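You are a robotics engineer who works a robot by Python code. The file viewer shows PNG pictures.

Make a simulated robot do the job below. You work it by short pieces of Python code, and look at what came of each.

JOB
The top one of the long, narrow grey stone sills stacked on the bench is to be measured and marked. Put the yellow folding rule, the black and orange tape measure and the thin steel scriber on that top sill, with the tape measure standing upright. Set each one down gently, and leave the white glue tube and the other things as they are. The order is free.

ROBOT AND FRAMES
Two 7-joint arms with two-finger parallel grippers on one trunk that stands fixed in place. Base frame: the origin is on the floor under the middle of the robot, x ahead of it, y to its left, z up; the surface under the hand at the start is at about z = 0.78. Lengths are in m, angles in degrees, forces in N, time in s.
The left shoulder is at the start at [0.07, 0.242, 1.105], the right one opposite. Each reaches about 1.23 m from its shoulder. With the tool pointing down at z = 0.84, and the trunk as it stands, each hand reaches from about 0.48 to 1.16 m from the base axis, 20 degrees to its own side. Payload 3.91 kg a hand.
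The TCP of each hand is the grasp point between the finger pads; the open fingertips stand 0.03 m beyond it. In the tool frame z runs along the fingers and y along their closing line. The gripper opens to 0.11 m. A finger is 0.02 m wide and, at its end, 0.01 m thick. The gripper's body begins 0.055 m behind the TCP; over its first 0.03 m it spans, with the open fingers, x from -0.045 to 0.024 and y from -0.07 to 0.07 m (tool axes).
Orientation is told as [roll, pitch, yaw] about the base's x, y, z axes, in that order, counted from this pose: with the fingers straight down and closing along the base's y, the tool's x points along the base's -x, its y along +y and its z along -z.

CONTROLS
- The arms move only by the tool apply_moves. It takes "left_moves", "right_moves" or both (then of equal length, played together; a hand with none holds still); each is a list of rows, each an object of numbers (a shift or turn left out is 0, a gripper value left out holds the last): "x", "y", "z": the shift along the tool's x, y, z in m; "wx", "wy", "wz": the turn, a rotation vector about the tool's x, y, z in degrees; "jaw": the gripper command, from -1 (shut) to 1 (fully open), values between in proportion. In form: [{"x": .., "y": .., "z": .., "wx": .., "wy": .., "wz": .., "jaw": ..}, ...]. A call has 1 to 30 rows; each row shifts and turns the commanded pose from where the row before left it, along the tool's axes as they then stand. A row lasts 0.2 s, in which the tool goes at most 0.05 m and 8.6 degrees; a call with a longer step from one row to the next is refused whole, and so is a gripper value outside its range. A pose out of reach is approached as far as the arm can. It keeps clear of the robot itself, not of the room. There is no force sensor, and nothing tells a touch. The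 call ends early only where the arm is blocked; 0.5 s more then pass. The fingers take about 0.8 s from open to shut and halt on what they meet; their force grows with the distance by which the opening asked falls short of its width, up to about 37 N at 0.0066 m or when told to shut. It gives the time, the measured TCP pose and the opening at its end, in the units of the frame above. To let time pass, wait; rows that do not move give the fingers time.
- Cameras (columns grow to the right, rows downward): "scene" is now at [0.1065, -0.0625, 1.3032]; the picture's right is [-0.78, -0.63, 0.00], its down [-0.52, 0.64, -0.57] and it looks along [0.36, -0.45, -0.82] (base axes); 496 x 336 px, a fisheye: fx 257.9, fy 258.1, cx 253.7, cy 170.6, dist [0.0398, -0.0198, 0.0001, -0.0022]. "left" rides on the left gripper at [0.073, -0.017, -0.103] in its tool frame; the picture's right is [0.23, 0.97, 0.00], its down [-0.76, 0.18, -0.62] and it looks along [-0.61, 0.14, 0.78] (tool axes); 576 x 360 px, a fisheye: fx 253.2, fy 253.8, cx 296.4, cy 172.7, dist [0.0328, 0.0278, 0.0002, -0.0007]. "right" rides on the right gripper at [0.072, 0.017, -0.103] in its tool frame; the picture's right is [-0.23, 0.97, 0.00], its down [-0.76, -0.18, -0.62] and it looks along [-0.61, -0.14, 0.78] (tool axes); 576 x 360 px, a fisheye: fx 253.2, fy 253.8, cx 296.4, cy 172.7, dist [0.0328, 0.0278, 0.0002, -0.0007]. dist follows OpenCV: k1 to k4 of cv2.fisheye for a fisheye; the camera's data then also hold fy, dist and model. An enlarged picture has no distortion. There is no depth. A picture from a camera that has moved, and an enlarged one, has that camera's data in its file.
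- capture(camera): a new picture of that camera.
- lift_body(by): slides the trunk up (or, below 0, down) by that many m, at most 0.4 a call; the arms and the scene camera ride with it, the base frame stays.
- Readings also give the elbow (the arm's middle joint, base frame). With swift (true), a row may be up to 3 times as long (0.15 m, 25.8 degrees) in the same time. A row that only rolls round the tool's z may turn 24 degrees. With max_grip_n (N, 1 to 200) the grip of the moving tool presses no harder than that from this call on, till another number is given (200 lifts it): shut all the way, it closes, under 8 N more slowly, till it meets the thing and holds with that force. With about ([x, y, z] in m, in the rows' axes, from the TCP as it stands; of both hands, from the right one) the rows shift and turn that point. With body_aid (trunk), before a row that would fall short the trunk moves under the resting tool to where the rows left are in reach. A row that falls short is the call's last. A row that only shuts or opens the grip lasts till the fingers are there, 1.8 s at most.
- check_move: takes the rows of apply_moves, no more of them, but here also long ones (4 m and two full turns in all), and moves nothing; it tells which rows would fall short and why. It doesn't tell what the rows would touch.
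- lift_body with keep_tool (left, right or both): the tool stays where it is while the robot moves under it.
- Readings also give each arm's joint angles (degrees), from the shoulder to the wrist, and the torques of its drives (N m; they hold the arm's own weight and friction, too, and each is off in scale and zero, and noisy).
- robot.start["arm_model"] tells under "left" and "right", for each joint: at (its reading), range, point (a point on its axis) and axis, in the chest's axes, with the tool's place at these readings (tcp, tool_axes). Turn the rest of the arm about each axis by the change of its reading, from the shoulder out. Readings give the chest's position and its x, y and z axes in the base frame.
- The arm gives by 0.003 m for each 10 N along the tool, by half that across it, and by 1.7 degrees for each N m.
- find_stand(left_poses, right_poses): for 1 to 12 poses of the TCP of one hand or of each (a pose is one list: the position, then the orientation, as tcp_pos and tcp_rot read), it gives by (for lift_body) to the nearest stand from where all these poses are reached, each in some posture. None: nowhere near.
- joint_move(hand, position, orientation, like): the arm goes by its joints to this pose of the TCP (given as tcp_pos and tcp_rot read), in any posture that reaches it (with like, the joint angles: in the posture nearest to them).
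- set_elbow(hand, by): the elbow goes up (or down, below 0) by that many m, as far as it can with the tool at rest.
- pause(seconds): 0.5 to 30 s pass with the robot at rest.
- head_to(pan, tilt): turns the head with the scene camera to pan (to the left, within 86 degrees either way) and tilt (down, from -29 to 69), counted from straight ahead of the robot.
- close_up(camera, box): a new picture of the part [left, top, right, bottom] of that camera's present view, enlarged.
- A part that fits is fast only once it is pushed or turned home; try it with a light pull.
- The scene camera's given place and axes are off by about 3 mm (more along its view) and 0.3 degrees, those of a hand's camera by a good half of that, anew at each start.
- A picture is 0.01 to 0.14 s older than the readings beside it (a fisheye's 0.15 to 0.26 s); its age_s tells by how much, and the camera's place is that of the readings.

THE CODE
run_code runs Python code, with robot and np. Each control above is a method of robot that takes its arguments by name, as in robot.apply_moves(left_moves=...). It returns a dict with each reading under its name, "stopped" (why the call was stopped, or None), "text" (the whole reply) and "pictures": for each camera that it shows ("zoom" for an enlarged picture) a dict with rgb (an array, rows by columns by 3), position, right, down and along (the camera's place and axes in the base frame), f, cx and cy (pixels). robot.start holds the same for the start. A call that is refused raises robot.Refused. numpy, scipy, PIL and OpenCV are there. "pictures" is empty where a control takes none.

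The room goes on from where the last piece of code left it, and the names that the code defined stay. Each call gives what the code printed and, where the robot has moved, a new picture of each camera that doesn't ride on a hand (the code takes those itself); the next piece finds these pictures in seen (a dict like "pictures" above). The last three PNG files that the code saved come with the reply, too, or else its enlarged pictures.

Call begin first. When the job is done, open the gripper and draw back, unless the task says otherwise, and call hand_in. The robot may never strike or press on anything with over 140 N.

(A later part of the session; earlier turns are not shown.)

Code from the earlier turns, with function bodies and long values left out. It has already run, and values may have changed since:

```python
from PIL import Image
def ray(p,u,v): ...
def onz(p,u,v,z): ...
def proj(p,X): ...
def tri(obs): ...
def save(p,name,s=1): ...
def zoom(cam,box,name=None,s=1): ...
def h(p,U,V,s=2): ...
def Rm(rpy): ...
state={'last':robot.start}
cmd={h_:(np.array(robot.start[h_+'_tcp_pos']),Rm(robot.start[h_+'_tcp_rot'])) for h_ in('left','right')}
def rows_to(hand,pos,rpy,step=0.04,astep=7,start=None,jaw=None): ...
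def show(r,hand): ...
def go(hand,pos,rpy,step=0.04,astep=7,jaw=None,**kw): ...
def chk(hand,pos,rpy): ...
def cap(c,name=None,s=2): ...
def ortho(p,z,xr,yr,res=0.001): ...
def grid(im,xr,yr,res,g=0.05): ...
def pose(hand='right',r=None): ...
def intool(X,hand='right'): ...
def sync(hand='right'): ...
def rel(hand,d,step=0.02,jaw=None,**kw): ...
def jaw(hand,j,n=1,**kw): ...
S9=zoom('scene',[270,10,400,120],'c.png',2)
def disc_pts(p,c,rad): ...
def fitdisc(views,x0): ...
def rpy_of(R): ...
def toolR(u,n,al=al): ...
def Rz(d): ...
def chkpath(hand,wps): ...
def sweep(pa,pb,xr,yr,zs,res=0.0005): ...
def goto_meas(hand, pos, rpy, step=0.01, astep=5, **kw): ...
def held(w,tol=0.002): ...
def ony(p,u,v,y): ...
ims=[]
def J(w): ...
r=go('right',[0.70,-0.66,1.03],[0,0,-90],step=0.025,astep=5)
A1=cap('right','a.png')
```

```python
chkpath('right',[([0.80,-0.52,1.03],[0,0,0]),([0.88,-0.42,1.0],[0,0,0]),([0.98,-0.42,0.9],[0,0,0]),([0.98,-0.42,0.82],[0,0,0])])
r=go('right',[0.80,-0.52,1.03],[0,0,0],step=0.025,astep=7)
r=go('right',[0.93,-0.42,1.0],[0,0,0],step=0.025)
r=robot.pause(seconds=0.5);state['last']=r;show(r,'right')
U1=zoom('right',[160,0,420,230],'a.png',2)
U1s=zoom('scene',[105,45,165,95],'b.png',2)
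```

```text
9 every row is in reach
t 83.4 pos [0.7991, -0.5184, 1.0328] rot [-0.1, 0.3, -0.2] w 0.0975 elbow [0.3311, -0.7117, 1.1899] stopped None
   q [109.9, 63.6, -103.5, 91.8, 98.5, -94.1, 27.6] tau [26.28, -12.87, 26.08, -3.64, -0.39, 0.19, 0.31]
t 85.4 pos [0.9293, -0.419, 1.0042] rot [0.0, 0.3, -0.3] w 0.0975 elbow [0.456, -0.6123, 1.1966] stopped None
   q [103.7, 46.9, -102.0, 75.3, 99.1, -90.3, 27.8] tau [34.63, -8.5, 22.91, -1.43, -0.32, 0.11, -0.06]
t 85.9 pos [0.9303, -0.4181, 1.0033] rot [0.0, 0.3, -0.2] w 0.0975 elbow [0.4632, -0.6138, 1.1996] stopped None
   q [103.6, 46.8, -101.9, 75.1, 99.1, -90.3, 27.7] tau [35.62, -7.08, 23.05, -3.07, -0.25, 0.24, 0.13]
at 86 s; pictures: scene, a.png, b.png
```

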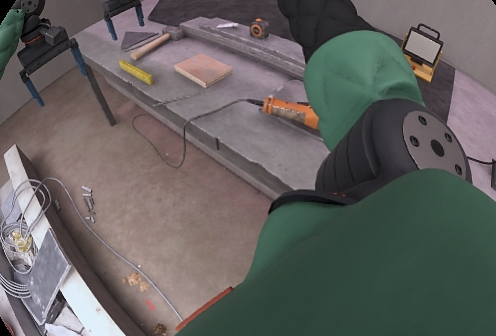

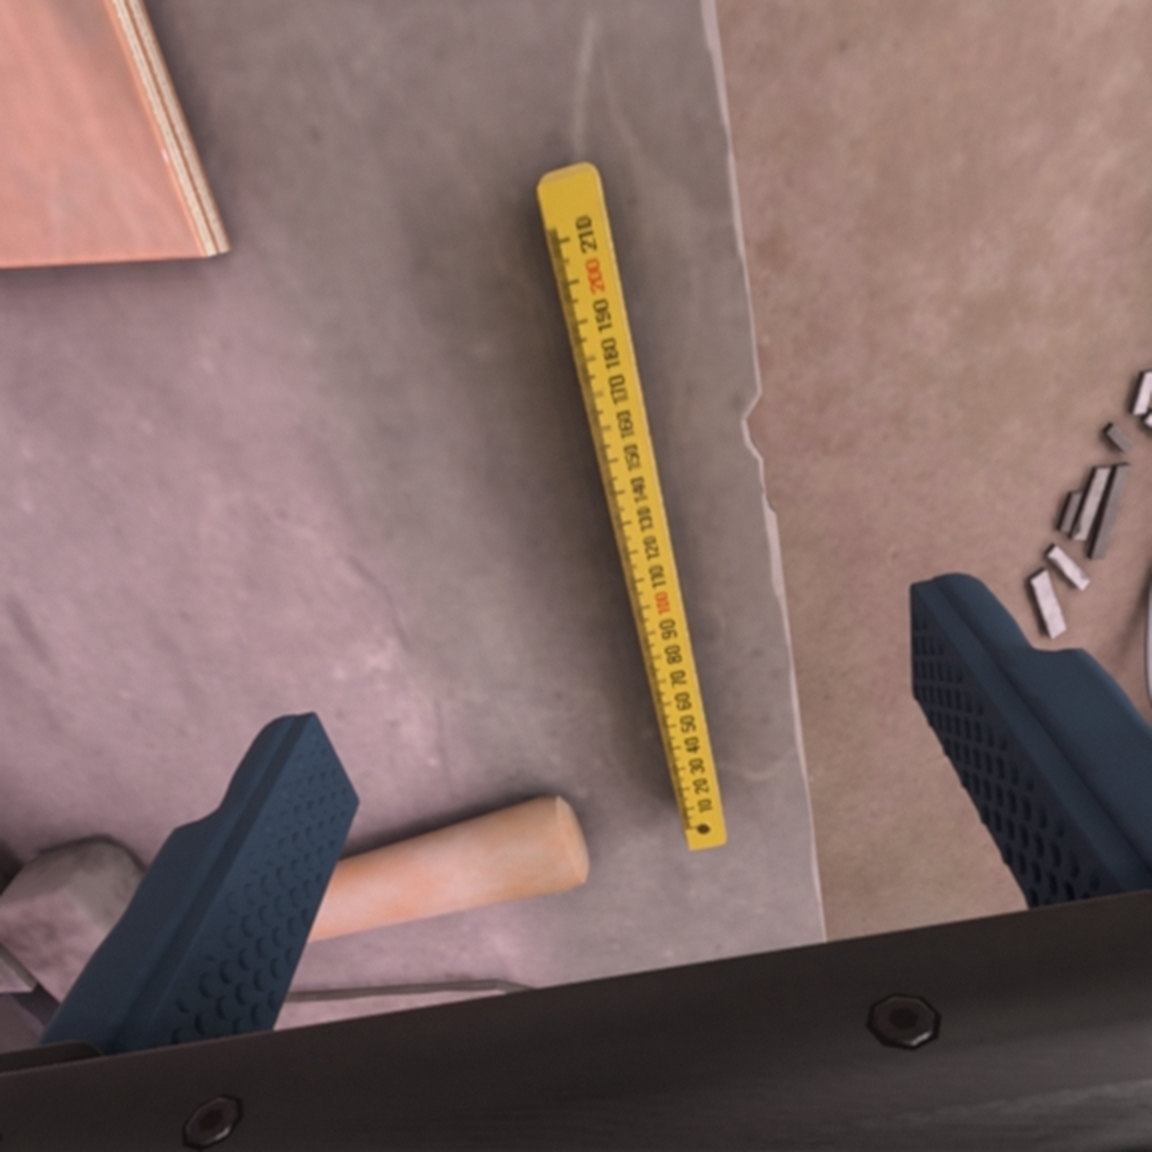

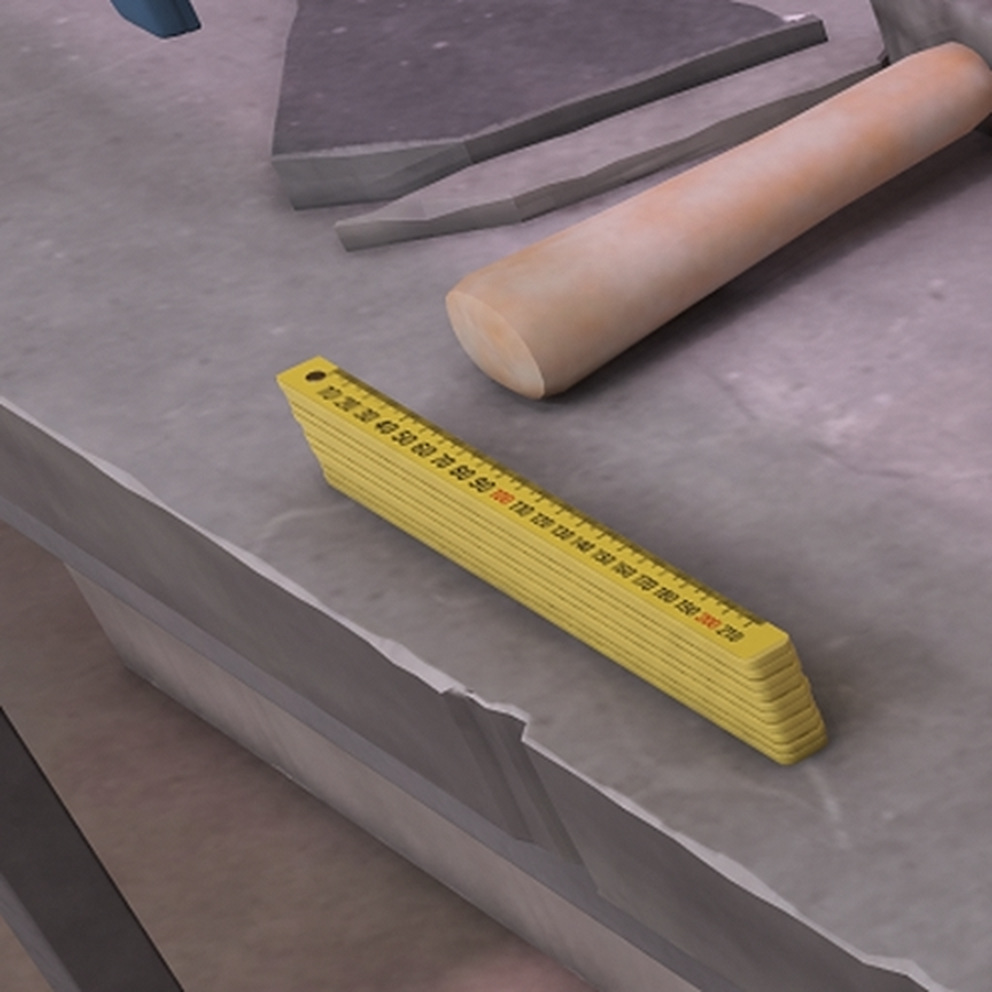

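```python
print('hole',tri([h(U1,703,829),h(U1s,316,376)]))
print('100',tri([h(U1,662,603),h(U1s,502,497)]))
print('200',tri([h(U1,595,275),h(U1s,708,621)]))
for a in [(690,850),(726,845),(540,190),(598,173)]: print(a,onz(*h(U1,*a),0.818))
r=go('right',[0.972,-0.412,0.90],[0,0,0],step=0.02,jaw=J(0.06))
r=robot.pause(seconds=0.5);state['last']=r;show(r,'right')
U2=zoom('right',[160,0,420,230],'a.png',2)
```

```text
hole (array([ 1.0802, -0.4139,  0.8177]), [0.0011, 0.0011])
100 (array([ 0.9814, -0.4115,  0.8172]), [0.0007, 0.0007])
200 (array([ 0.884 , -0.4114,  0.817 ]), [0.0002, 0.0002])
(690, 850) [ 1.0888 -0.4218  0.818 ]
(726, 845) [ 1.0897 -0.4068  0.818 ]
(540, 190) [ 0.8622 -0.421   0.818 ]
(598, 173) [ 0.8623 -0.4053  0.818 ]
t 87.6 pos [0.9717, -0.4118, 0.9002] rot [0.0, 0.4, -0.2] w 0.0597 elbow [0.4905, -0.5778, 1.1506] stopped None
   q [97.1, 42.1, -103.6, 67.4, 98.0, -83.7, 24.5] tau [37.29, -4.43, 22.3, -1.65, -0.34, 0.47, 0.14]
t 88.1 pos [0.9717, -0.4116, 0.9002] rot [0.0, 0.4, -0.2] w 0.0597 elbow [0.4906, -0.5793, 1.1513] stopped None
   q [97.1, 42.1, -103.6, 67.4, 98.0, -83.7, 24.4] tau [38.75, -1.97, 22.91, -1.93, -0.13, 0.14, 0.04]
at 88 s; pictures: scene, a.png
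```

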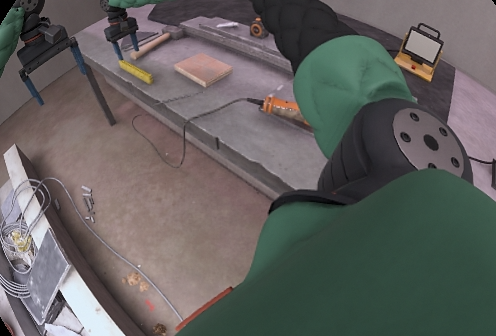

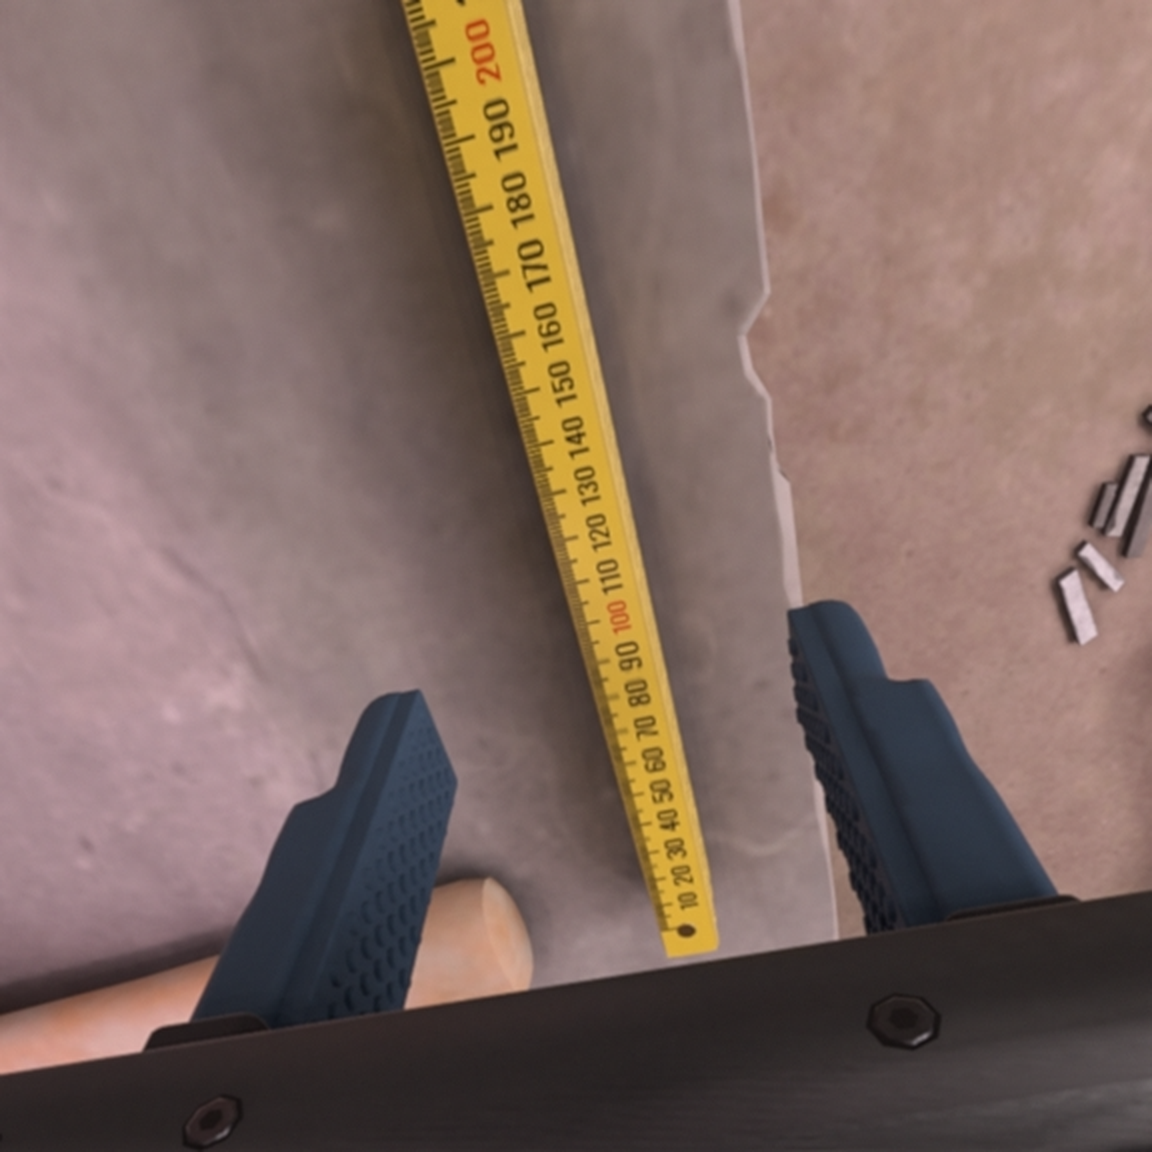

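```python
for n,o in dict(hole=[h(U1,703,829),h(U2,686,931),h(U1s,316,376)],m100=[h(U1,662,603),h(U2,620,617),h(U1s,502,497)],m200=[h(U1,595,275),h(U2,483,52),h(U1s,708,621)]).items():
    X,e=tri(o);print(n,X,e,intool(X))
    X,e=tri(o[:2]);print('   ',X,e,intool(X))
for a in [(668,957),(716,951),(571,600),(634,600),(403,0),(508,0)]: print(a,intool(onz(*h(U2,*a),0.817)))
for a in [(418,690),(458,783),(789,610)]:
    print('finger',a,intool(onz(*h(U2,*a),0.8702)))
```

```text
hole [ 1.0795 -0.4135  0.8179] [0.0012, 0.0007, 0.0011] [-0.1084 -0.0016  0.0815]
    [ 1.0843 -0.4144  0.8118] [0.0007, 0.0007] [-0.1132 -0.0024  0.0876]
m100 [ 0.9814 -0.4111  0.8172] [0.0011, 0.0007, 0.0004] [-0.0103  0.0005  0.0829]
    [ 0.9954 -0.4134  0.784 ] [0.0004, 0.0004] [-0.0245 -0.0017  0.116 ]
m200 [ 0.8847 -0.4112  0.8164] [0.0008, 0.0011, 0.0004] [0.0864 0.0001 0.0844]
    [ 0.8847 -0.4117  0.8065] [0.0003, 0.0003] [ 0.0863 -0.0004  0.0943]
(668, 957) [-0.1177 -0.0083  0.0824]
(716, 951) [-0.1185  0.006   0.0824]
(571, 600) [-0.0044 -0.0084  0.0832]
(634, 600) [-0.0075  0.0051  0.0831]
(403, 0) [ 0.0939 -0.0092  0.0839]
(508, 0) [0.0903 0.0064 0.0838]
finger (418, 690) [ 0.0074 -0.0301  0.0301]
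finger (458, 783) [-0.0119 -0.0297  0.0299]
finger (789, 610) [0.0075 0.0322 0.0301]
at 88 s; pictures: none, as the robot has not moved
```

```python
r=goto_meas('right',[0.9745,-0.4138,0.84],[0,0,0],step=0.015)
r=goto_meas('right',[0.9745,-0.4138,0.8205],[0,0,0],step=0.006)
U3=zoom('right',[160,0,420,230],'a.png',2)
r=jaw('right',J(0.028),max_grip_n=200)
r=jaw('right',-1,max_grip_n=12)
r=jaw('right',-1,n=2,max_grip_n=200)
r=robot.pause(seconds=0.5);state['last']=r;show(r,'right')
rule_grasp=pose();wr=r['right_gripper_width']
U4=zoom('right',[160,0,420,230],'b.png',2)
U4s=zoom('scene',[105,45,165,95],'c.png',2)
```

```text
t 89.4 pos [0.977, -0.4121, 0.8401] rot [0.0, 0.4, -0.3] w 0.0597 elbow [0.4991, -0.5753, 1.1258] stopped None
   q [92.0, 41.6, -102.6, 65.9, 95.7, -80.1, 24.0] tau [38.75, 0.23, 20.41, -0.75, -0.3, 0.28, -0.07]
t 90.5 pos [0.9728, -0.4147, 0.8223] rot [0.0, 0.4, -0.2] w 0.0597 elbow [0.4975, -0.5747, 1.1126] stopped None
   q [90.7, 41.8, -102.4, 66.1, 95.1, -79.0, 24.1] tau [38.51, 0.65, 21.41, -0.84, -0.46, 0.49, 0.31]
t 91.2 pos [0.9724, -0.4148, 0.822] rot [0.1, 0.4, -0.2] w 0.0276 elbow [0.4975, -0.5747, 1.1126] stopped None
   q [90.7, 41.8, -102.4, 66.1, 95.1, -79.0, 24.0] tau [38.45, 1.26, 20.43, -0.43, -0.28, 0.42, 0.19]
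t 92.4 pos [0.9724, -0.4146, 0.8218] rot [0.0, 0.3, -0.2] w 0.0167 elbow [0.4975, -0.5747, 1.1126] stopped None
   q [90.6, 41.8, -102.3, 66.2, 95.0, -79.0, 24.1] tau [36.97, -0.36, 22.13, -0.16, -0.09, 0.41, 0.09]
t 93.0 pos [0.9726, -0.415, 0.8218] rot [0.1, 0.3, -0.2] w 0.0161 elbow [0.4951, -0.575, 1.1121] stopped None
   q [90.6, 41.9, -102.3, 66.1, 95.0, -79.0, 24.0] tau [38.32, -1.34, 21.85, -0.91, -0.29, 0.45, 0.17]
t 93.5 pos [0.9725, -0.4145, 0.8218] rot [0.0, 0.3, -0.2] w 0.0161 elbow [0.4951, -0.575, 1.1121] stopped None
   q [90.6, 41.8, -102.3, 66.2, 95.0, -79.0, 24.1] tau [36.84, 0.06, 20.63, -0.13, 0.13, 0.41, 0.2]
at 94 s; pictures: scene, a.png, b.png, c.png
```

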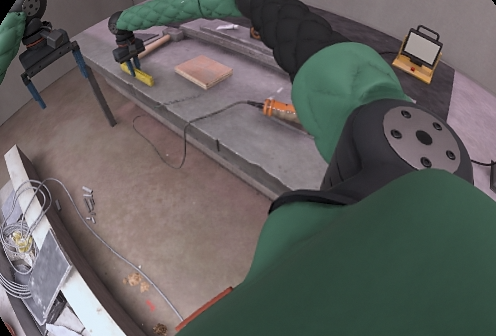

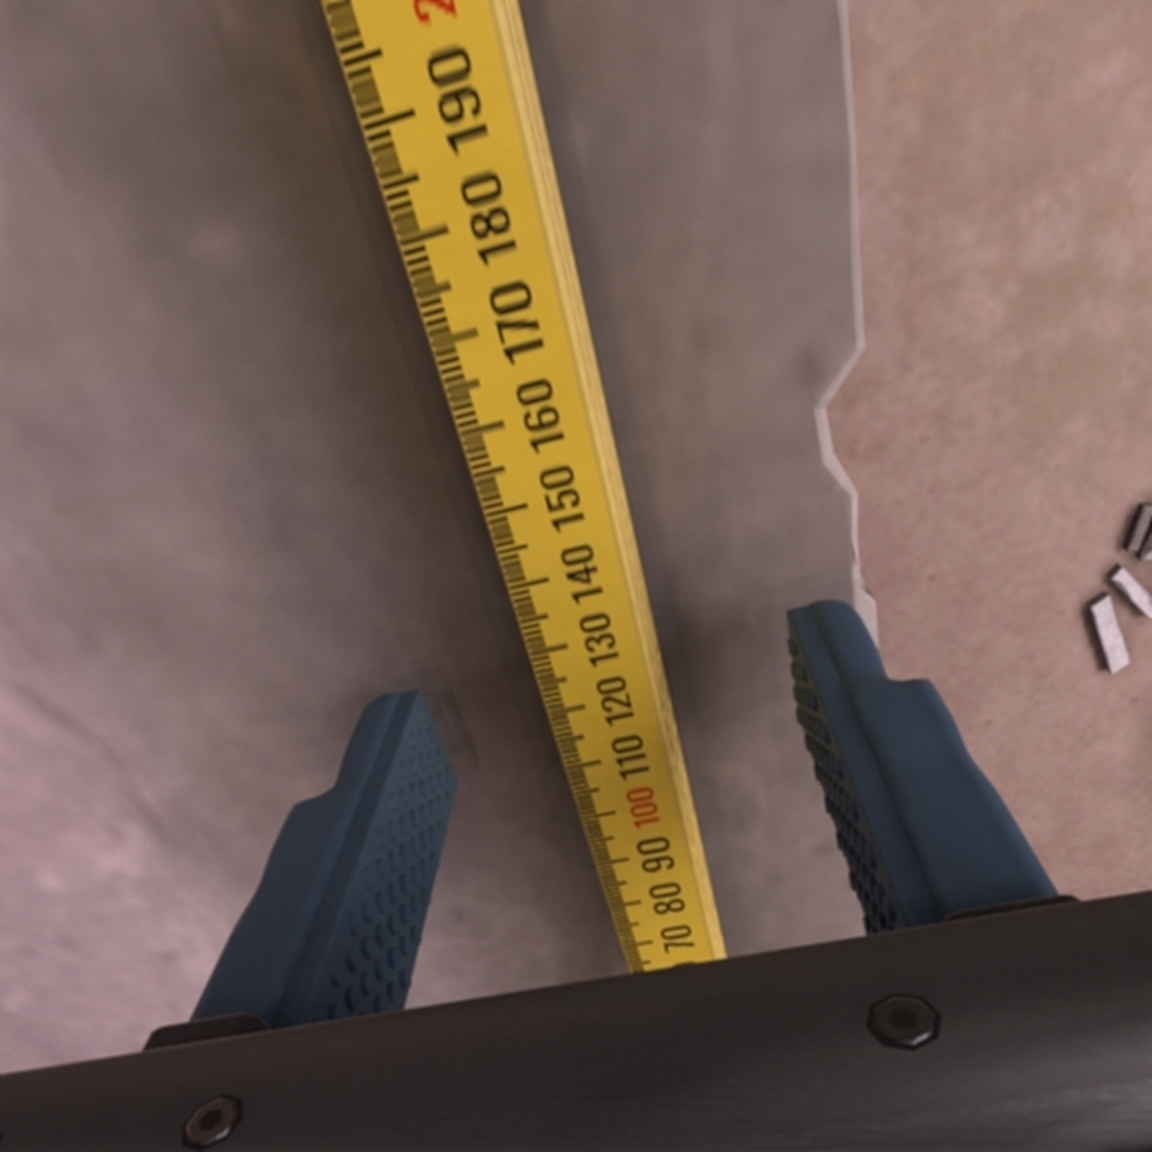

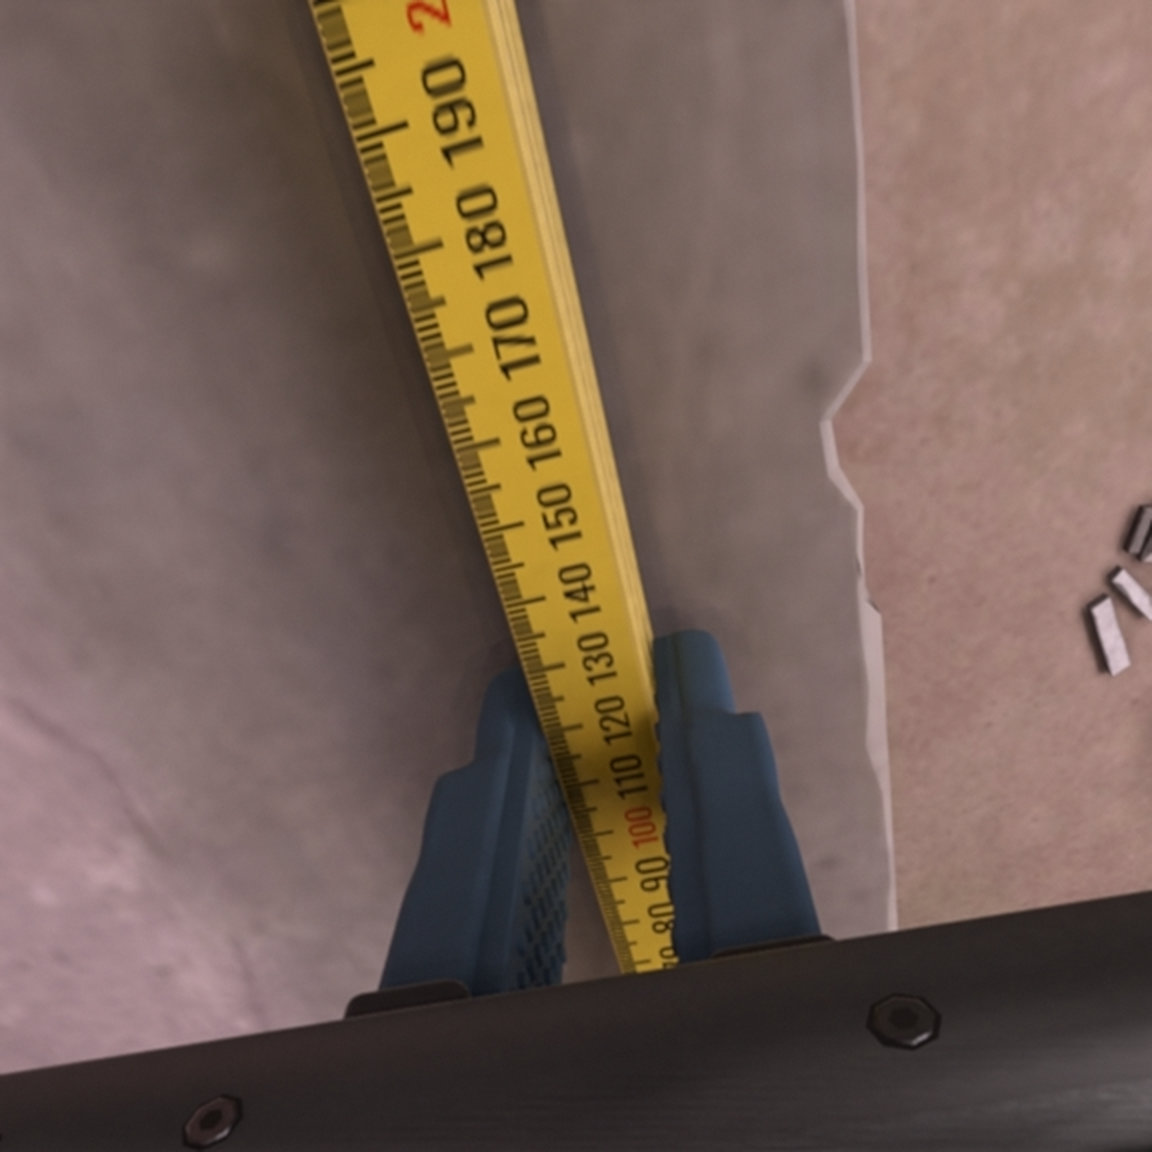

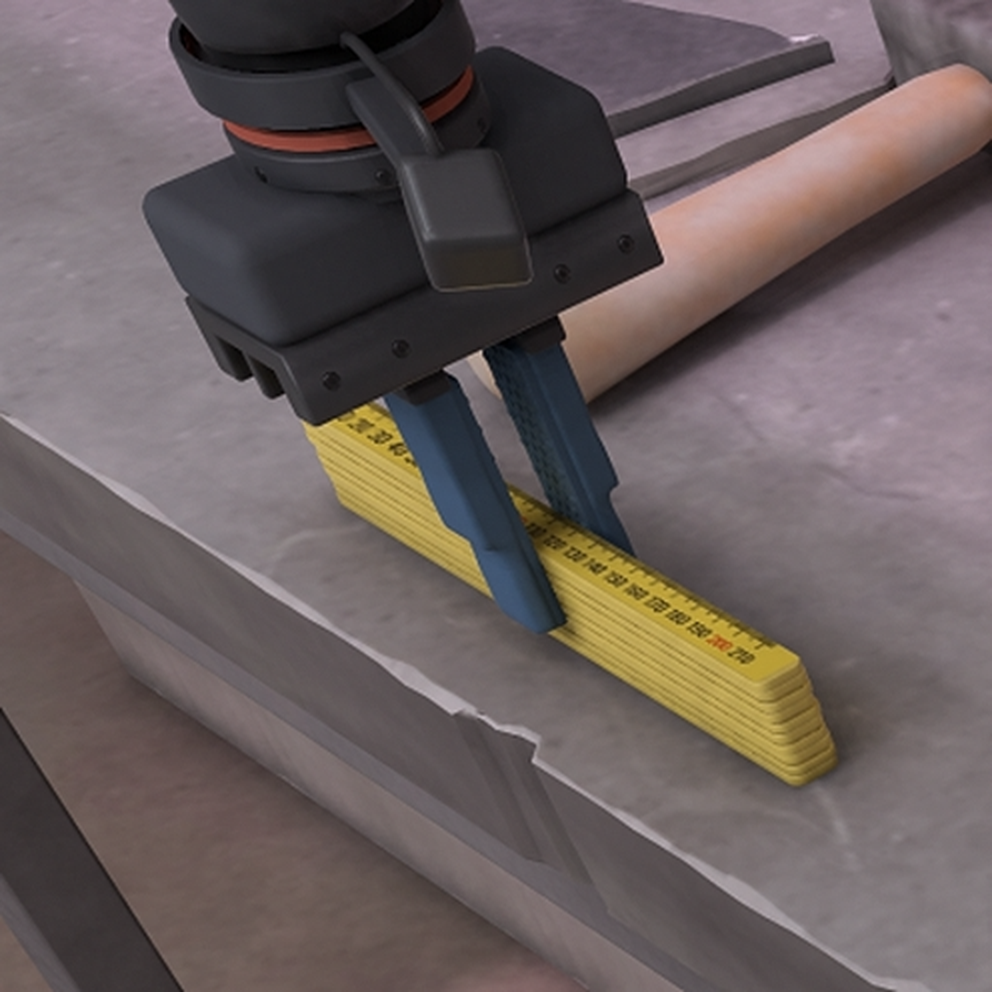

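```python
chkpath('right',[([0.972,-0.42,0.87],[0,0,0]),([0.80,-0.60,0.89],[0,0,0]),([0.62,-0.67,0.91],[0,0,0]),([0.47,-0.69,0.935],[0,0,0]),([0.44,-0.82,0.935],[0,0,0]),([0.44,-0.82,0.90],[0,0,0])])
r=rel('right',[0,0,0.02],step=0.007);held(wr)
r=rel('right',[0,-0.005,0.035],step=0.012);held(wr)
U5=zoom('right',[160,0,420,230],'a.png',2)
r=go('right',[0.80,-0.60,0.89],[0,0,0],step=0.016);held(wr)
r=go('right',[0.64,-0.66,0.92],[0,0,0],step=0.016);held(wr)
U6=cap('right','b.png')
```

```text
11 every row is in reach
t 94.6 pos [0.972, -0.4138, 0.8413] rot [0.1, 0.4, -0.2] w 0.0161 elbow [0.4925, -0.5792, 1.1191] stopped None
   q [92.4, 42.2, -101.8, 66.8, 95.5, -81.1, 24.2] tau [39.2, -0.9, 21.83, -1.76, -0.29, 0.46, -0.16]
t 95.6 pos [0.9728, -0.418, 0.8773] rot [0.1, 0.4, -0.2] w 0.0161 elbow [0.4906, -0.5849, 1.1277] stopped None
   q [94.0, 42.7, -100.6, 67.2, 95.6, -83.6, 24.1] tau [39.6, -0.14, 21.39, 0.16, -0.33, 0.28, -0.11]
t 99.2 pos [0.7996, -0.5979, 0.8911] rot [0.1, 0.4, -0.2] w 0.0161 elbow [0.3073, -0.7291, 1.1298] stopped None
   q [98.2, 67.5, -102.4, 87.9, 93.1, -85.1, 20.2] tau [27.27, -7.1, 25.39, -0.21, 0.08, 0.17, -0.06]
t 101.7 pos [0.6404, -0.6576, 0.923] rot [0.1, 0.2, -0.2] w 0.0161 elbow [0.147, -0.7783, 1.1195] stopped None
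   q [99.2, 85.8, -98.7, 104.7, 90.5, -90.0, 19.1] tau [15.38, -9.44, 24.71, 0.99, -0.18, 0.0, -0.04]
at 102 s; pictures: scene, a.png, b.png
```

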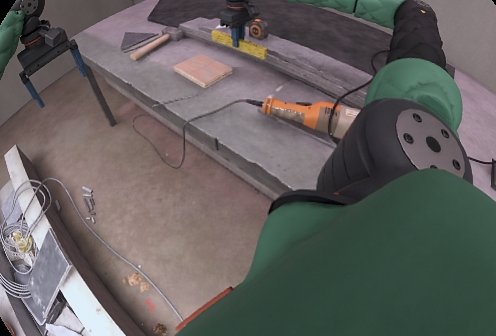

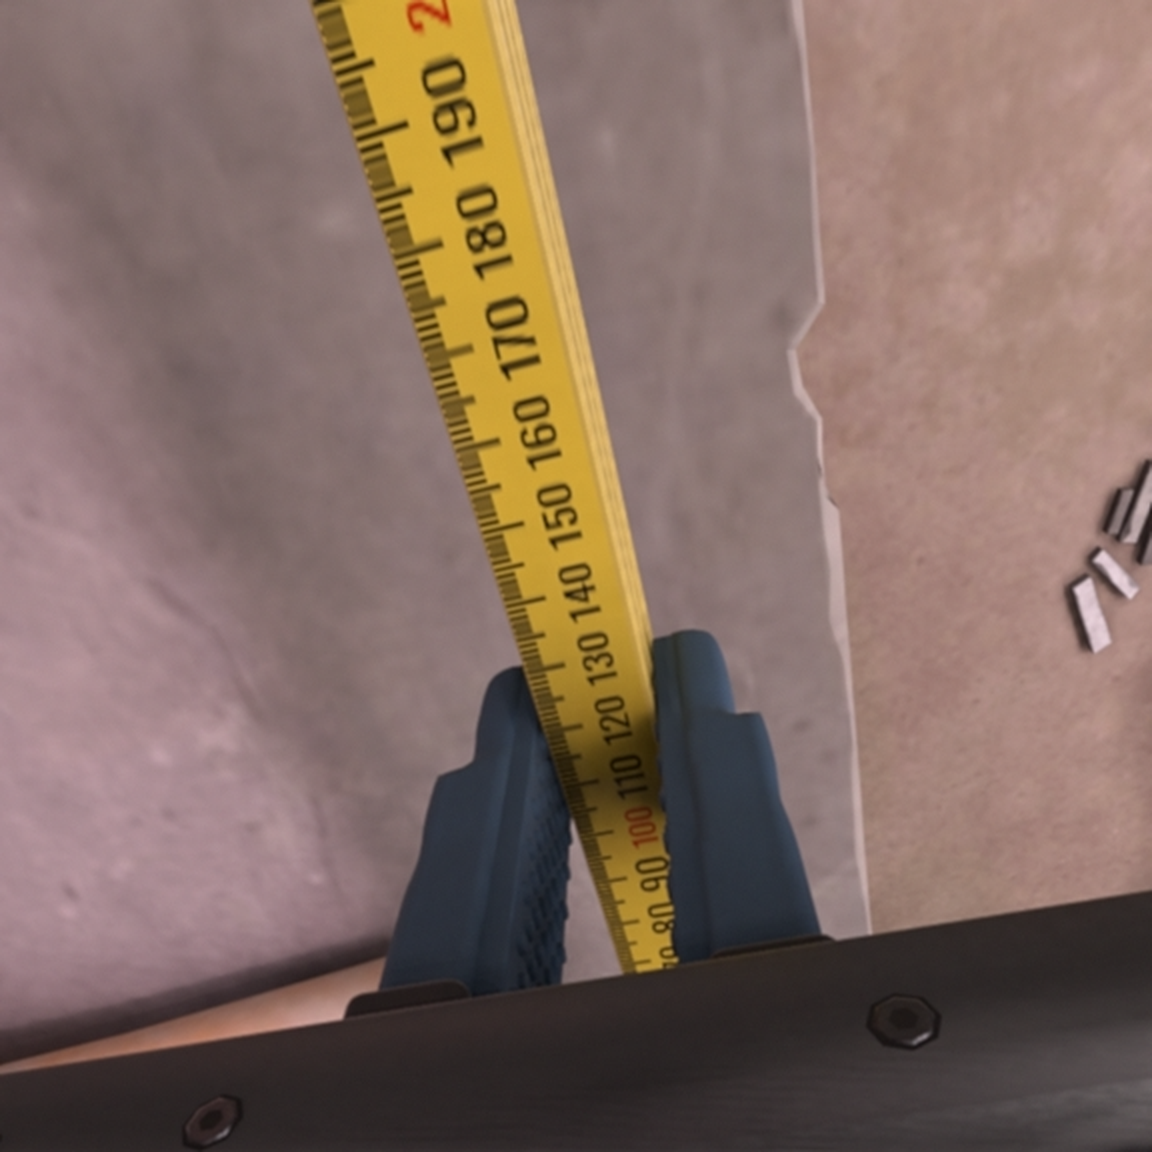

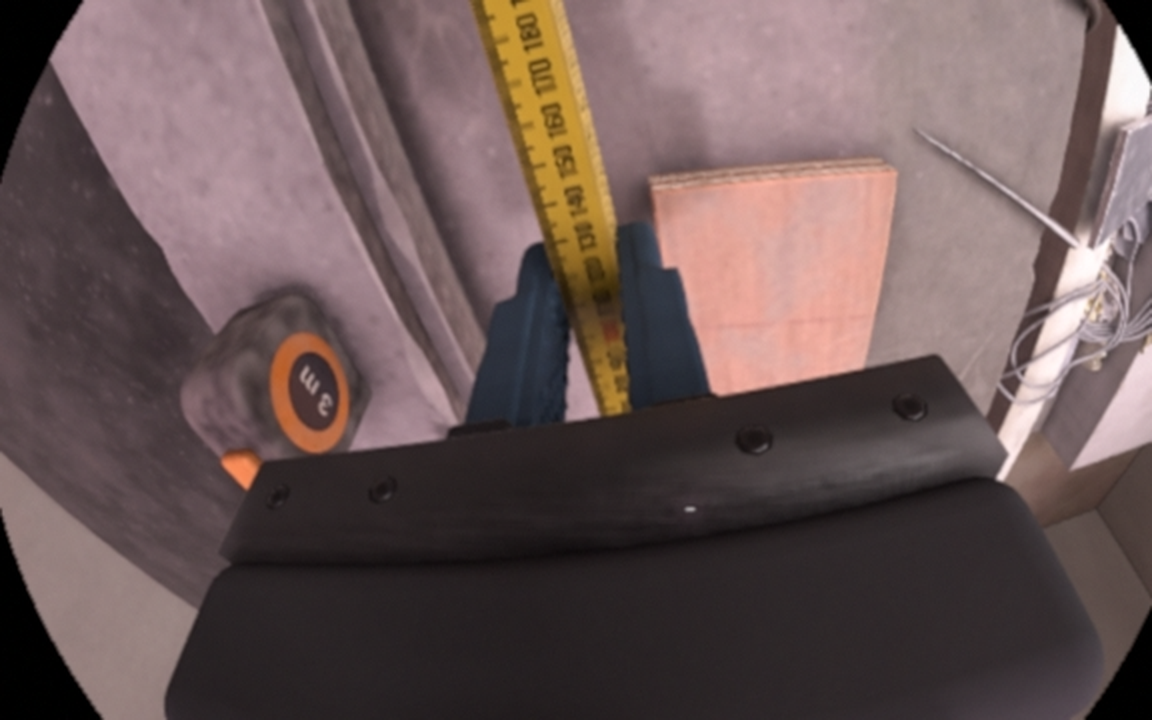

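```python
o,d=ray(*h(S9,805,752));print(S9['f'],[o+d*t for t in (0.6,0.65,0.7,0.75)])
print('cable on sill',onz(*h(S9,690,625),0.868),onz(*h(S9,560,715),0.868),onz(*h(A1,140,370),0.868))
r=go('right',[0.50,-0.695,0.94],[0,0,0],step=0.014);held(wr)
if r['right_elbow'][2]>1.07:
    r=go('right',[0.455,-0.82,0.935],[0,0,0],step=0.014);held(wr)
U7=cap('right','a.png')
U7s=zoom('scene',[260,10,390,120],'b.png',2)
```

```text
741.8 [array([ 0.1317, -0.5757,  0.9929]), array([ 0.134 , -0.6184,  0.967 ]), array([ 0.1363, -0.6611,  0.9411]), array([ 0.1386, -0.7038,  0.9152])]
cable on sill [ 0.2244 -0.847   0.868 ] [ 0.2438 -0.7361  0.868 ] [ 0.2521 -0.7257  0.868 ]
t 104.5 pos [0.4998, -0.6954, 0.9422] rot [0.1, 0.3, -0.2] w 0.0161 elbow [0.0011, -0.7793, 1.0916] stopped None
   q [97.9, 101.3, -92.1, 115.9, 90.8, -95.5, 14.9] tau [7.84, -7.36, 24.06, 0.71, -0.25, 0.24, 0.12]
t 106.9 pos [0.4554, -0.818, 0.9363] rot [0.2, 0.2, -0.2] w 0.0161 elbow [-0.0507, -0.7705, 1.0874] stopped None
   q [95.4, 106.7, -89.9, 106.2, 89.8, -95.2, -0.4] tau [3.44, -5.8, 25.44, 0.91, -0.31, 0.34, -0.02]
at 107 s; pictures: scene, a.png, b.png
```

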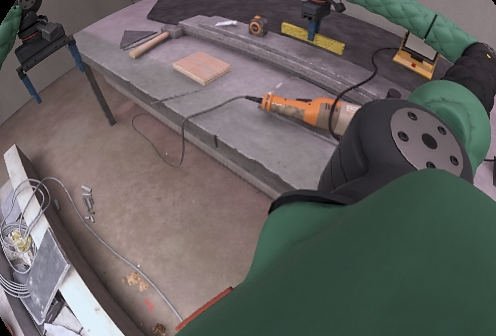

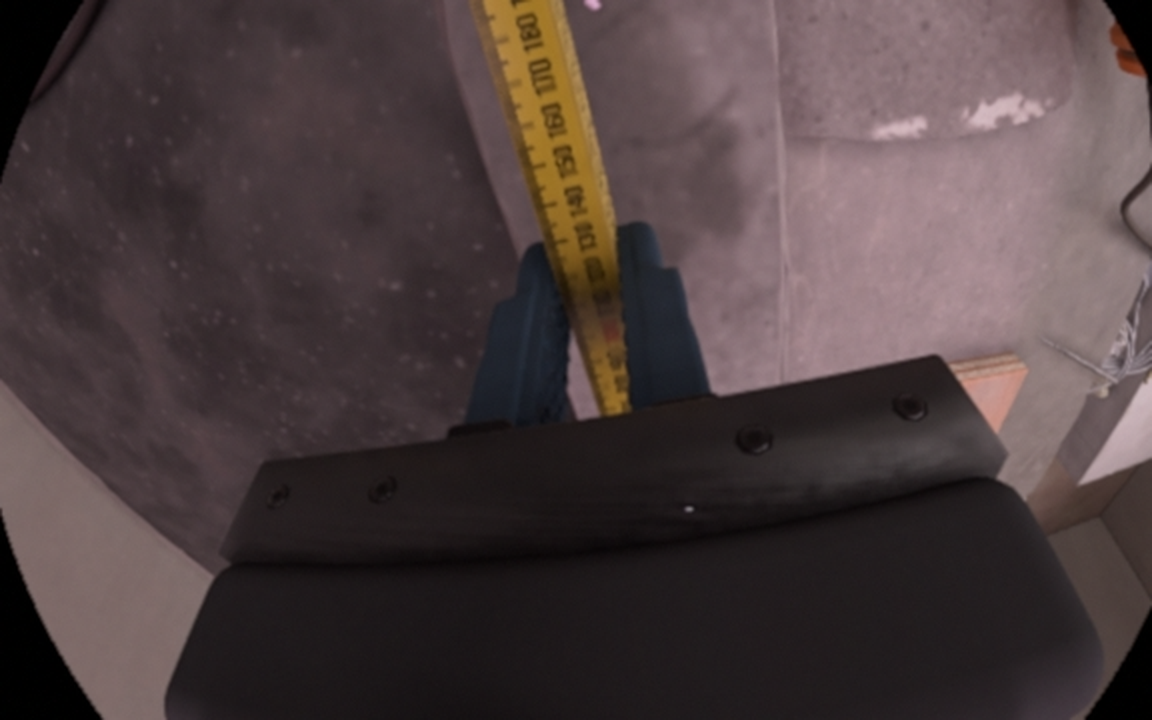

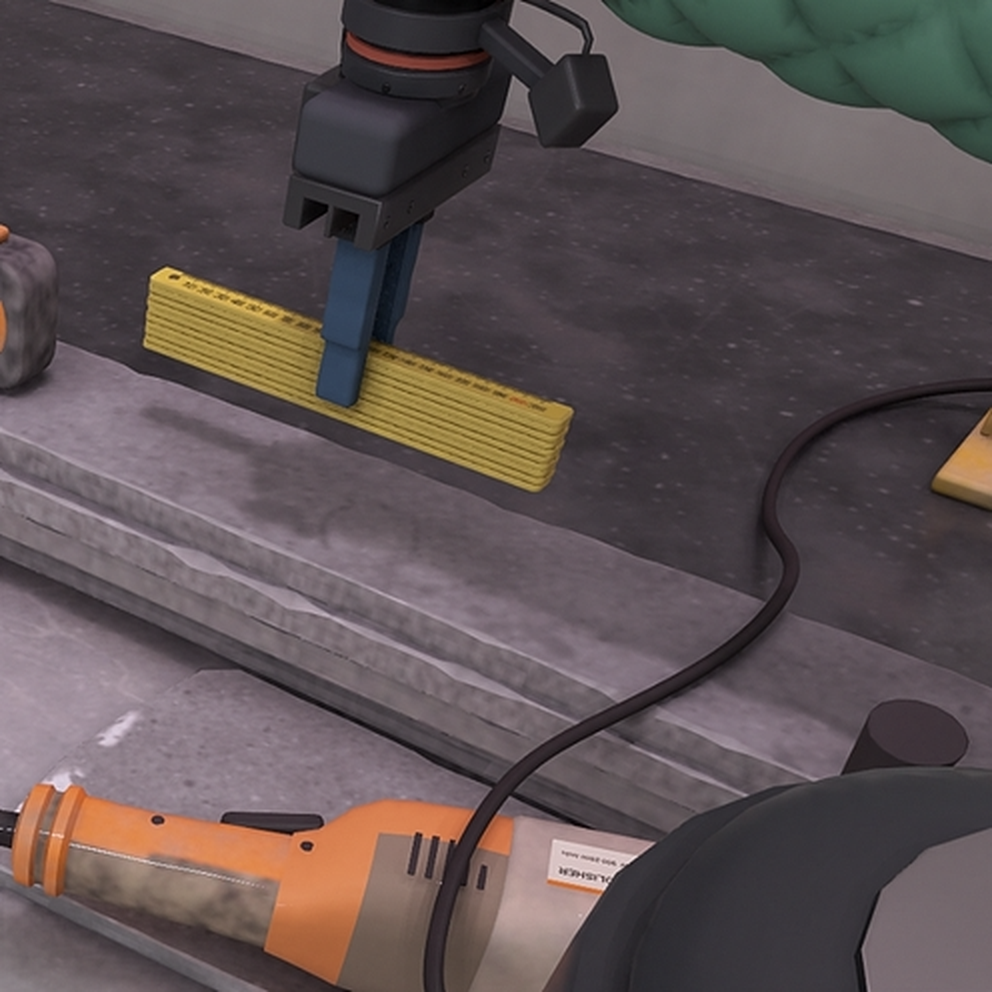

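```python
r=goto_meas('right',[0.452,-0.82,0.910],[0,0.1,0],step=0.007);held(wr)
def lower_until(hand,zmin,dz=0.002,zoomspec=None,nmax=10):
    ims=[];lag0=pose(hand)[0][2]-cmd[hand][0][2]
    for i in range(nmax):
        r=rel(hand,[0,0,-dz],step=dz/2)
        z=r[hand+'_tcp_pos'][2];lag=z-cmd[hand][0][2]-lag0
        print('   lag %.4f'%lag)
        if zoomspec: ims.append(zoom(*zoomspec))
        if lag>0.0022 or z<=zmin: break
    return ims
ims=lower_until('right',0.9035,zoomspec=('scene',[275,35,355,75]),nmax=4)
save(ims[-1],'a.png',2)
U8=zoom('right',[160,0,420,230],'b.png',2)
```

```text
t 108.1 pos [0.4513, -0.8197, 0.9095] rot [0.1, 0.2, -0.2] w 0.0161 elbow [-0.0551, -0.7698, 1.0958] stopped None
   q [92.9, 107.2, -91.5, 106.4, 89.3, -91.2, -0.6] tau [3.56, -2.09, 26.37, 1.19, -0.42, 0.18, 0.23]
t 109.1 pos [0.4515, -0.8219, 0.9072] rot [0.1, 0.2, -0.2] w 0.0161 elbow [-0.0551, -0.7698, 1.0958] stopped None
   q [92.8, 107.2, -91.7, 106.2, 89.3, -90.8, -0.7] tau [3.19, -2.79, 25.95, 2.57, -0.33, 0.23, -0.14]
   lag -0.0003
t 109.8 pos [0.4513, -0.8201, 0.9048] rot [0.1, 0.2, -0.2] w 0.0161 elbow [-0.0551, -0.7698, 1.0958] stopped None
   q [92.7, 107.2, -91.8, 106.3, 89.2, -90.7, -0.7] tau [4.11, -1.75, 26.98, 2.37, -0.42, 0.37, 0.02]
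   lag -0.0007
t 110.7 pos [0.4516, -0.8206, 0.9045] rot [0.1, 0.2, -0.2] w 0.0161 elbow [-0.0551, -0.7698, 1.0958] stopped None
   q [92.5, 107.2, -92.0, 106.3, 89.2, -90.4, -0.8] tau [4.21, -2.85, 25.92, 2.61, -0.3, 0.24, -0.02]
   lag 0.0010
t 111.5 pos [0.4507, -0.8219, 0.9019] rot [0.1, 0.2, -0.2] w 0.0161 elbow [-0.0532, -0.7718, 1.0955] stopped None
   q [92.4, 107.3, -92.1, 106.3, 89.2, -90.1, -0.8] tau [4.88, -2.17, 24.63, 1.29, -0.14, 0.24, 0.14]
   lag 0.0004
at 112 s; pictures: scene, a.png, b.png
```

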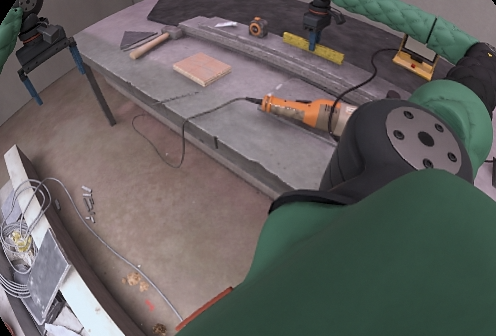

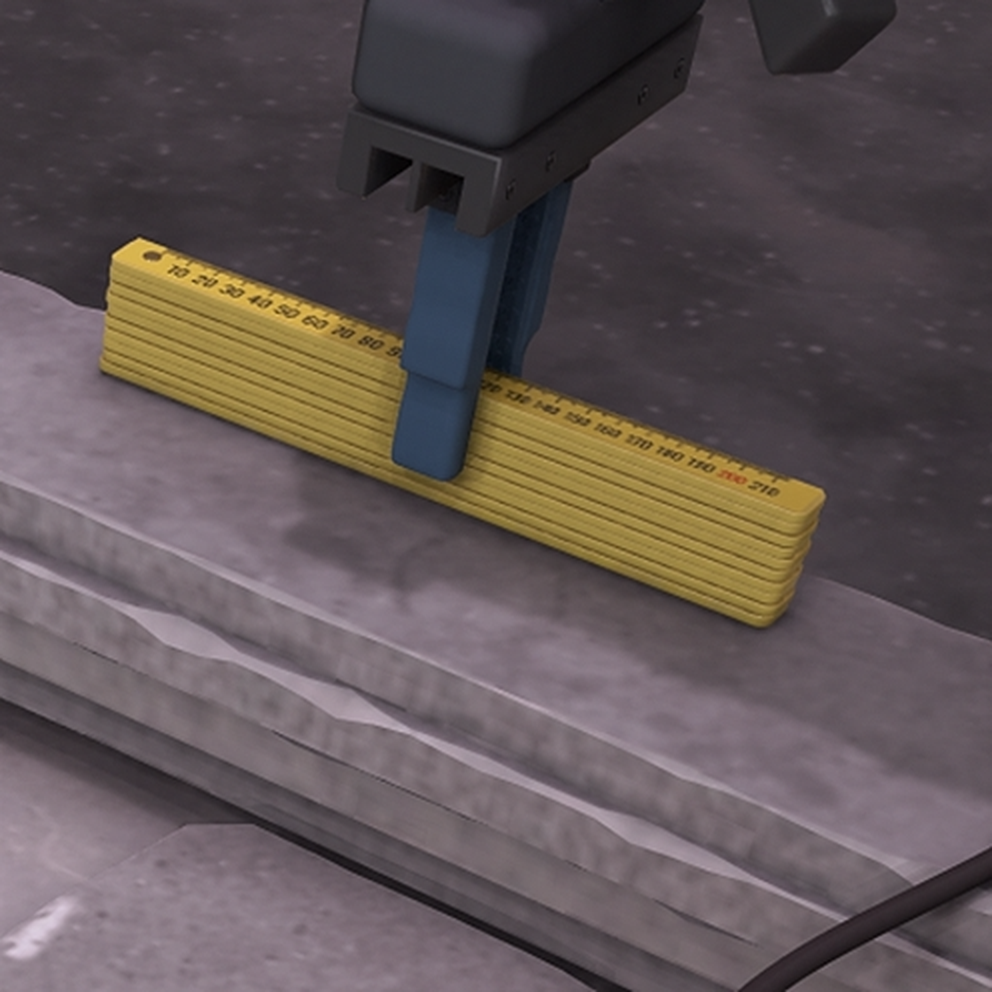

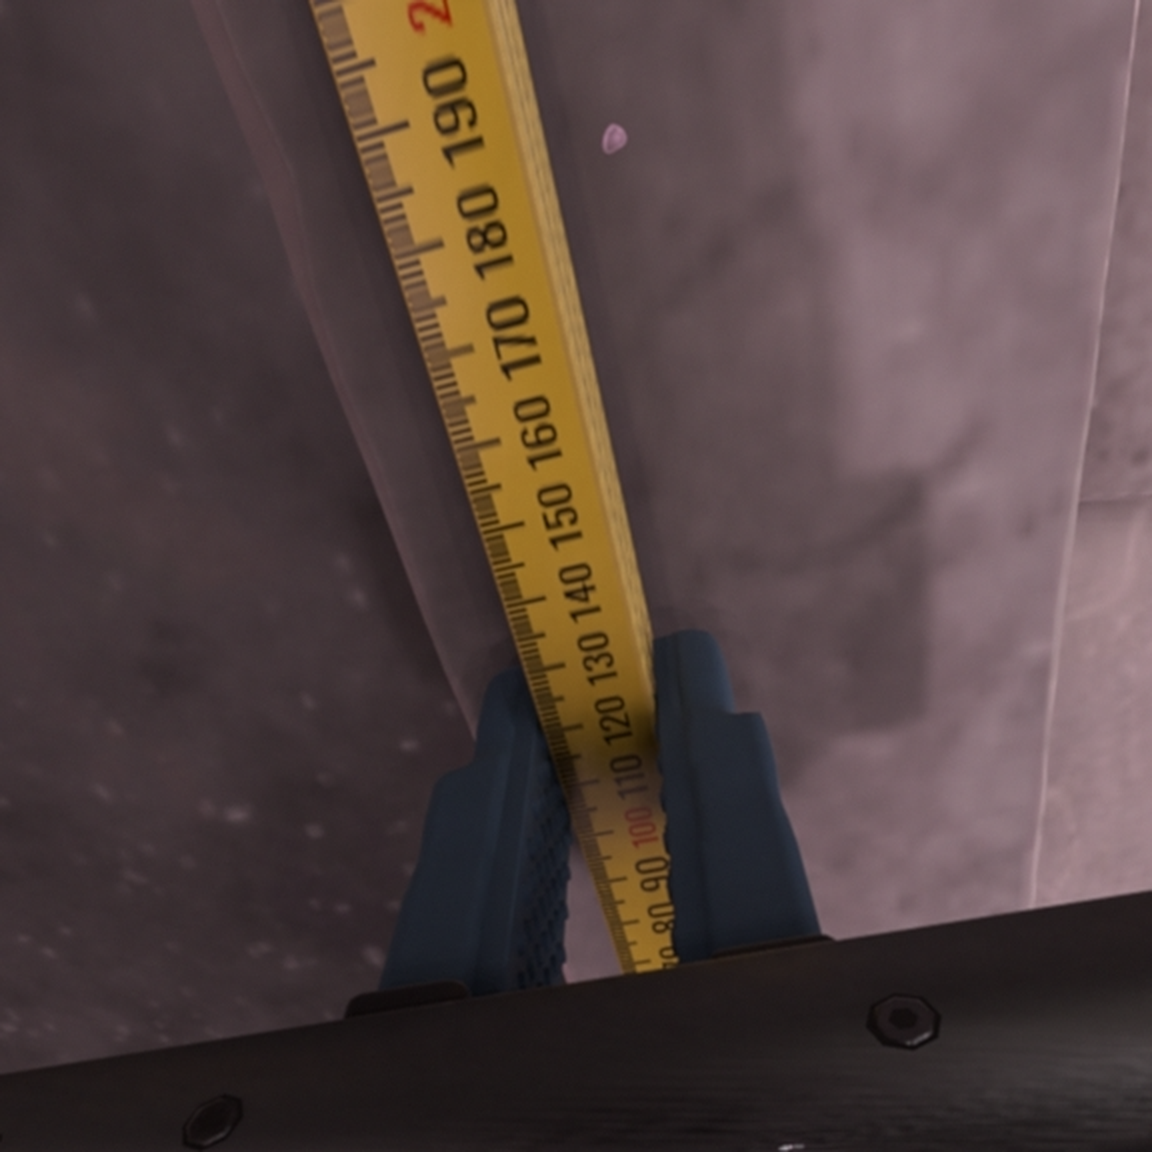

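```python
ims2=lower_until('right',0.897,dz=0.0015,zoomspec=('scene',[275,35,355,75]),nmax=2)
Image.fromarray(np.vstack([np.hstack([p['rgb'][230:340,300:440] for p in ims[1:]+ims2])])).resize((1400,int(110*1400/(140*(len(ims)-1+len(ims2))))),Image.LANCZOS).save('a.png')
```

```text
t 112.1 pos [0.4505, -0.8209, 0.9015] rot [0.1, 0.3, -0.2] w 0.0161 elbow [-0.053, -0.7686, 1.0983] stopped None
   q [92.3, 107.2, -92.1, 106.2, 89.2, -90.2, -0.8] tau [3.34, 0.37, 23.89, 1.09, -0.21, 0.33, 0.15]
   lag 0.0011
t 112.5 pos [0.4502, -0.821, 0.9015] rot [0.1, 0.3, -0.2] w 0.0161 elbow [-0.053, -0.7686, 1.0983] stopped None
   q [92.3, 107.1, -92.1, 106.1, 89.2, -90.1, -0.8] tau [1.83, -2.99, 21.59, 1.64, -0.4, 0.49, -0.09]
   lag 0.0026
at 113 s; pictures: scene, a.png
```

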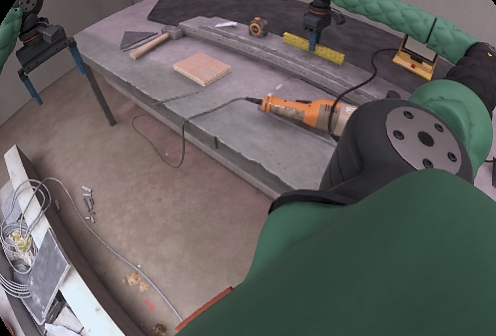

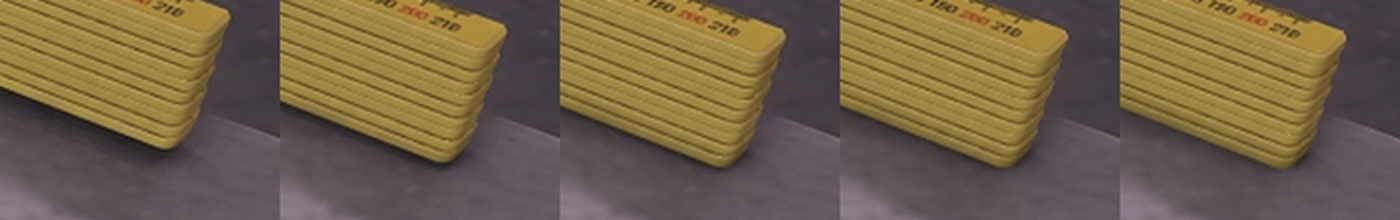

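```python
r=rel('right',[0,0,0.002],step=0.001)
r=robot.apply_moves(right_moves=[dict(jaw=J(w)) for w in (0.012,0.016,0.02,0.025,0.031,0.038,0.045)]);state['last']=r;show(r,'right')
r=robot.pause(seconds=0.5);state['last']=r
r=rel('right',[0,0,0.04],step=0.01)
r=rel('right',[0,0.02,0.06],step=0.02)
U9=zoom('right',[160,0,420,230],'a.png',2)
U9s=zoom('scene',[230,0,370,110],'b.png',2)
```

```text
t 113.3 pos [0.4504, -0.8208, 0.9015] rot [-0.1, 0.3, -0.2] w 0.0161 elbow [-0.053, -0.7686, 1.0983] stopped None
   q [92.2, 107.2, -92.0, 106.2, 89.2, -90.1, -0.8] tau [2.56, -1.72, 24.55, 0.1, -0.12, 0.25, 0.12]
t 115.4 pos [0.4502, -0.8209, 0.9015] rot [-0.1, 0.3, -0.1] w 0.0451 elbow [-0.053, -0.7686, 1.0983] stopped None
   q [92.1, 107.2, -91.9, 106.3, 89.1, -90.0, -0.8] tau [3.85, -1.54, 25.27, 1.1, -0.25, 0.21, 0.09]
t 117.3 pos [0.4516, -0.8218, 0.9407] rot [-0.1, 0.2, -0.1] w 0.0451 elbow [-0.0504, -0.7696, 1.0931] stopped None
   q [93.8, 106.9, -88.8, 106.0, 90.0, -94.7, -0.8] tau [3.16, -3.83, 25.01, 0.91, -0.08, 0.35, 0.02]
t 119.1 pos [0.4513, -0.8012, 0.9996] rot [-0.1, 0.3, -0.1] w 0.0451 elbow [-0.045, -0.7749, 1.093] stopped None
   q [94.0, 106.2, -81.9, 107.6, 92.3, -101.5, 1.7] tau [3.74, -4.77, 23.23, 1.33, -0.15, 0.46, 0.22]
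at 119 s; pictures: scene, a.png, b.png
```

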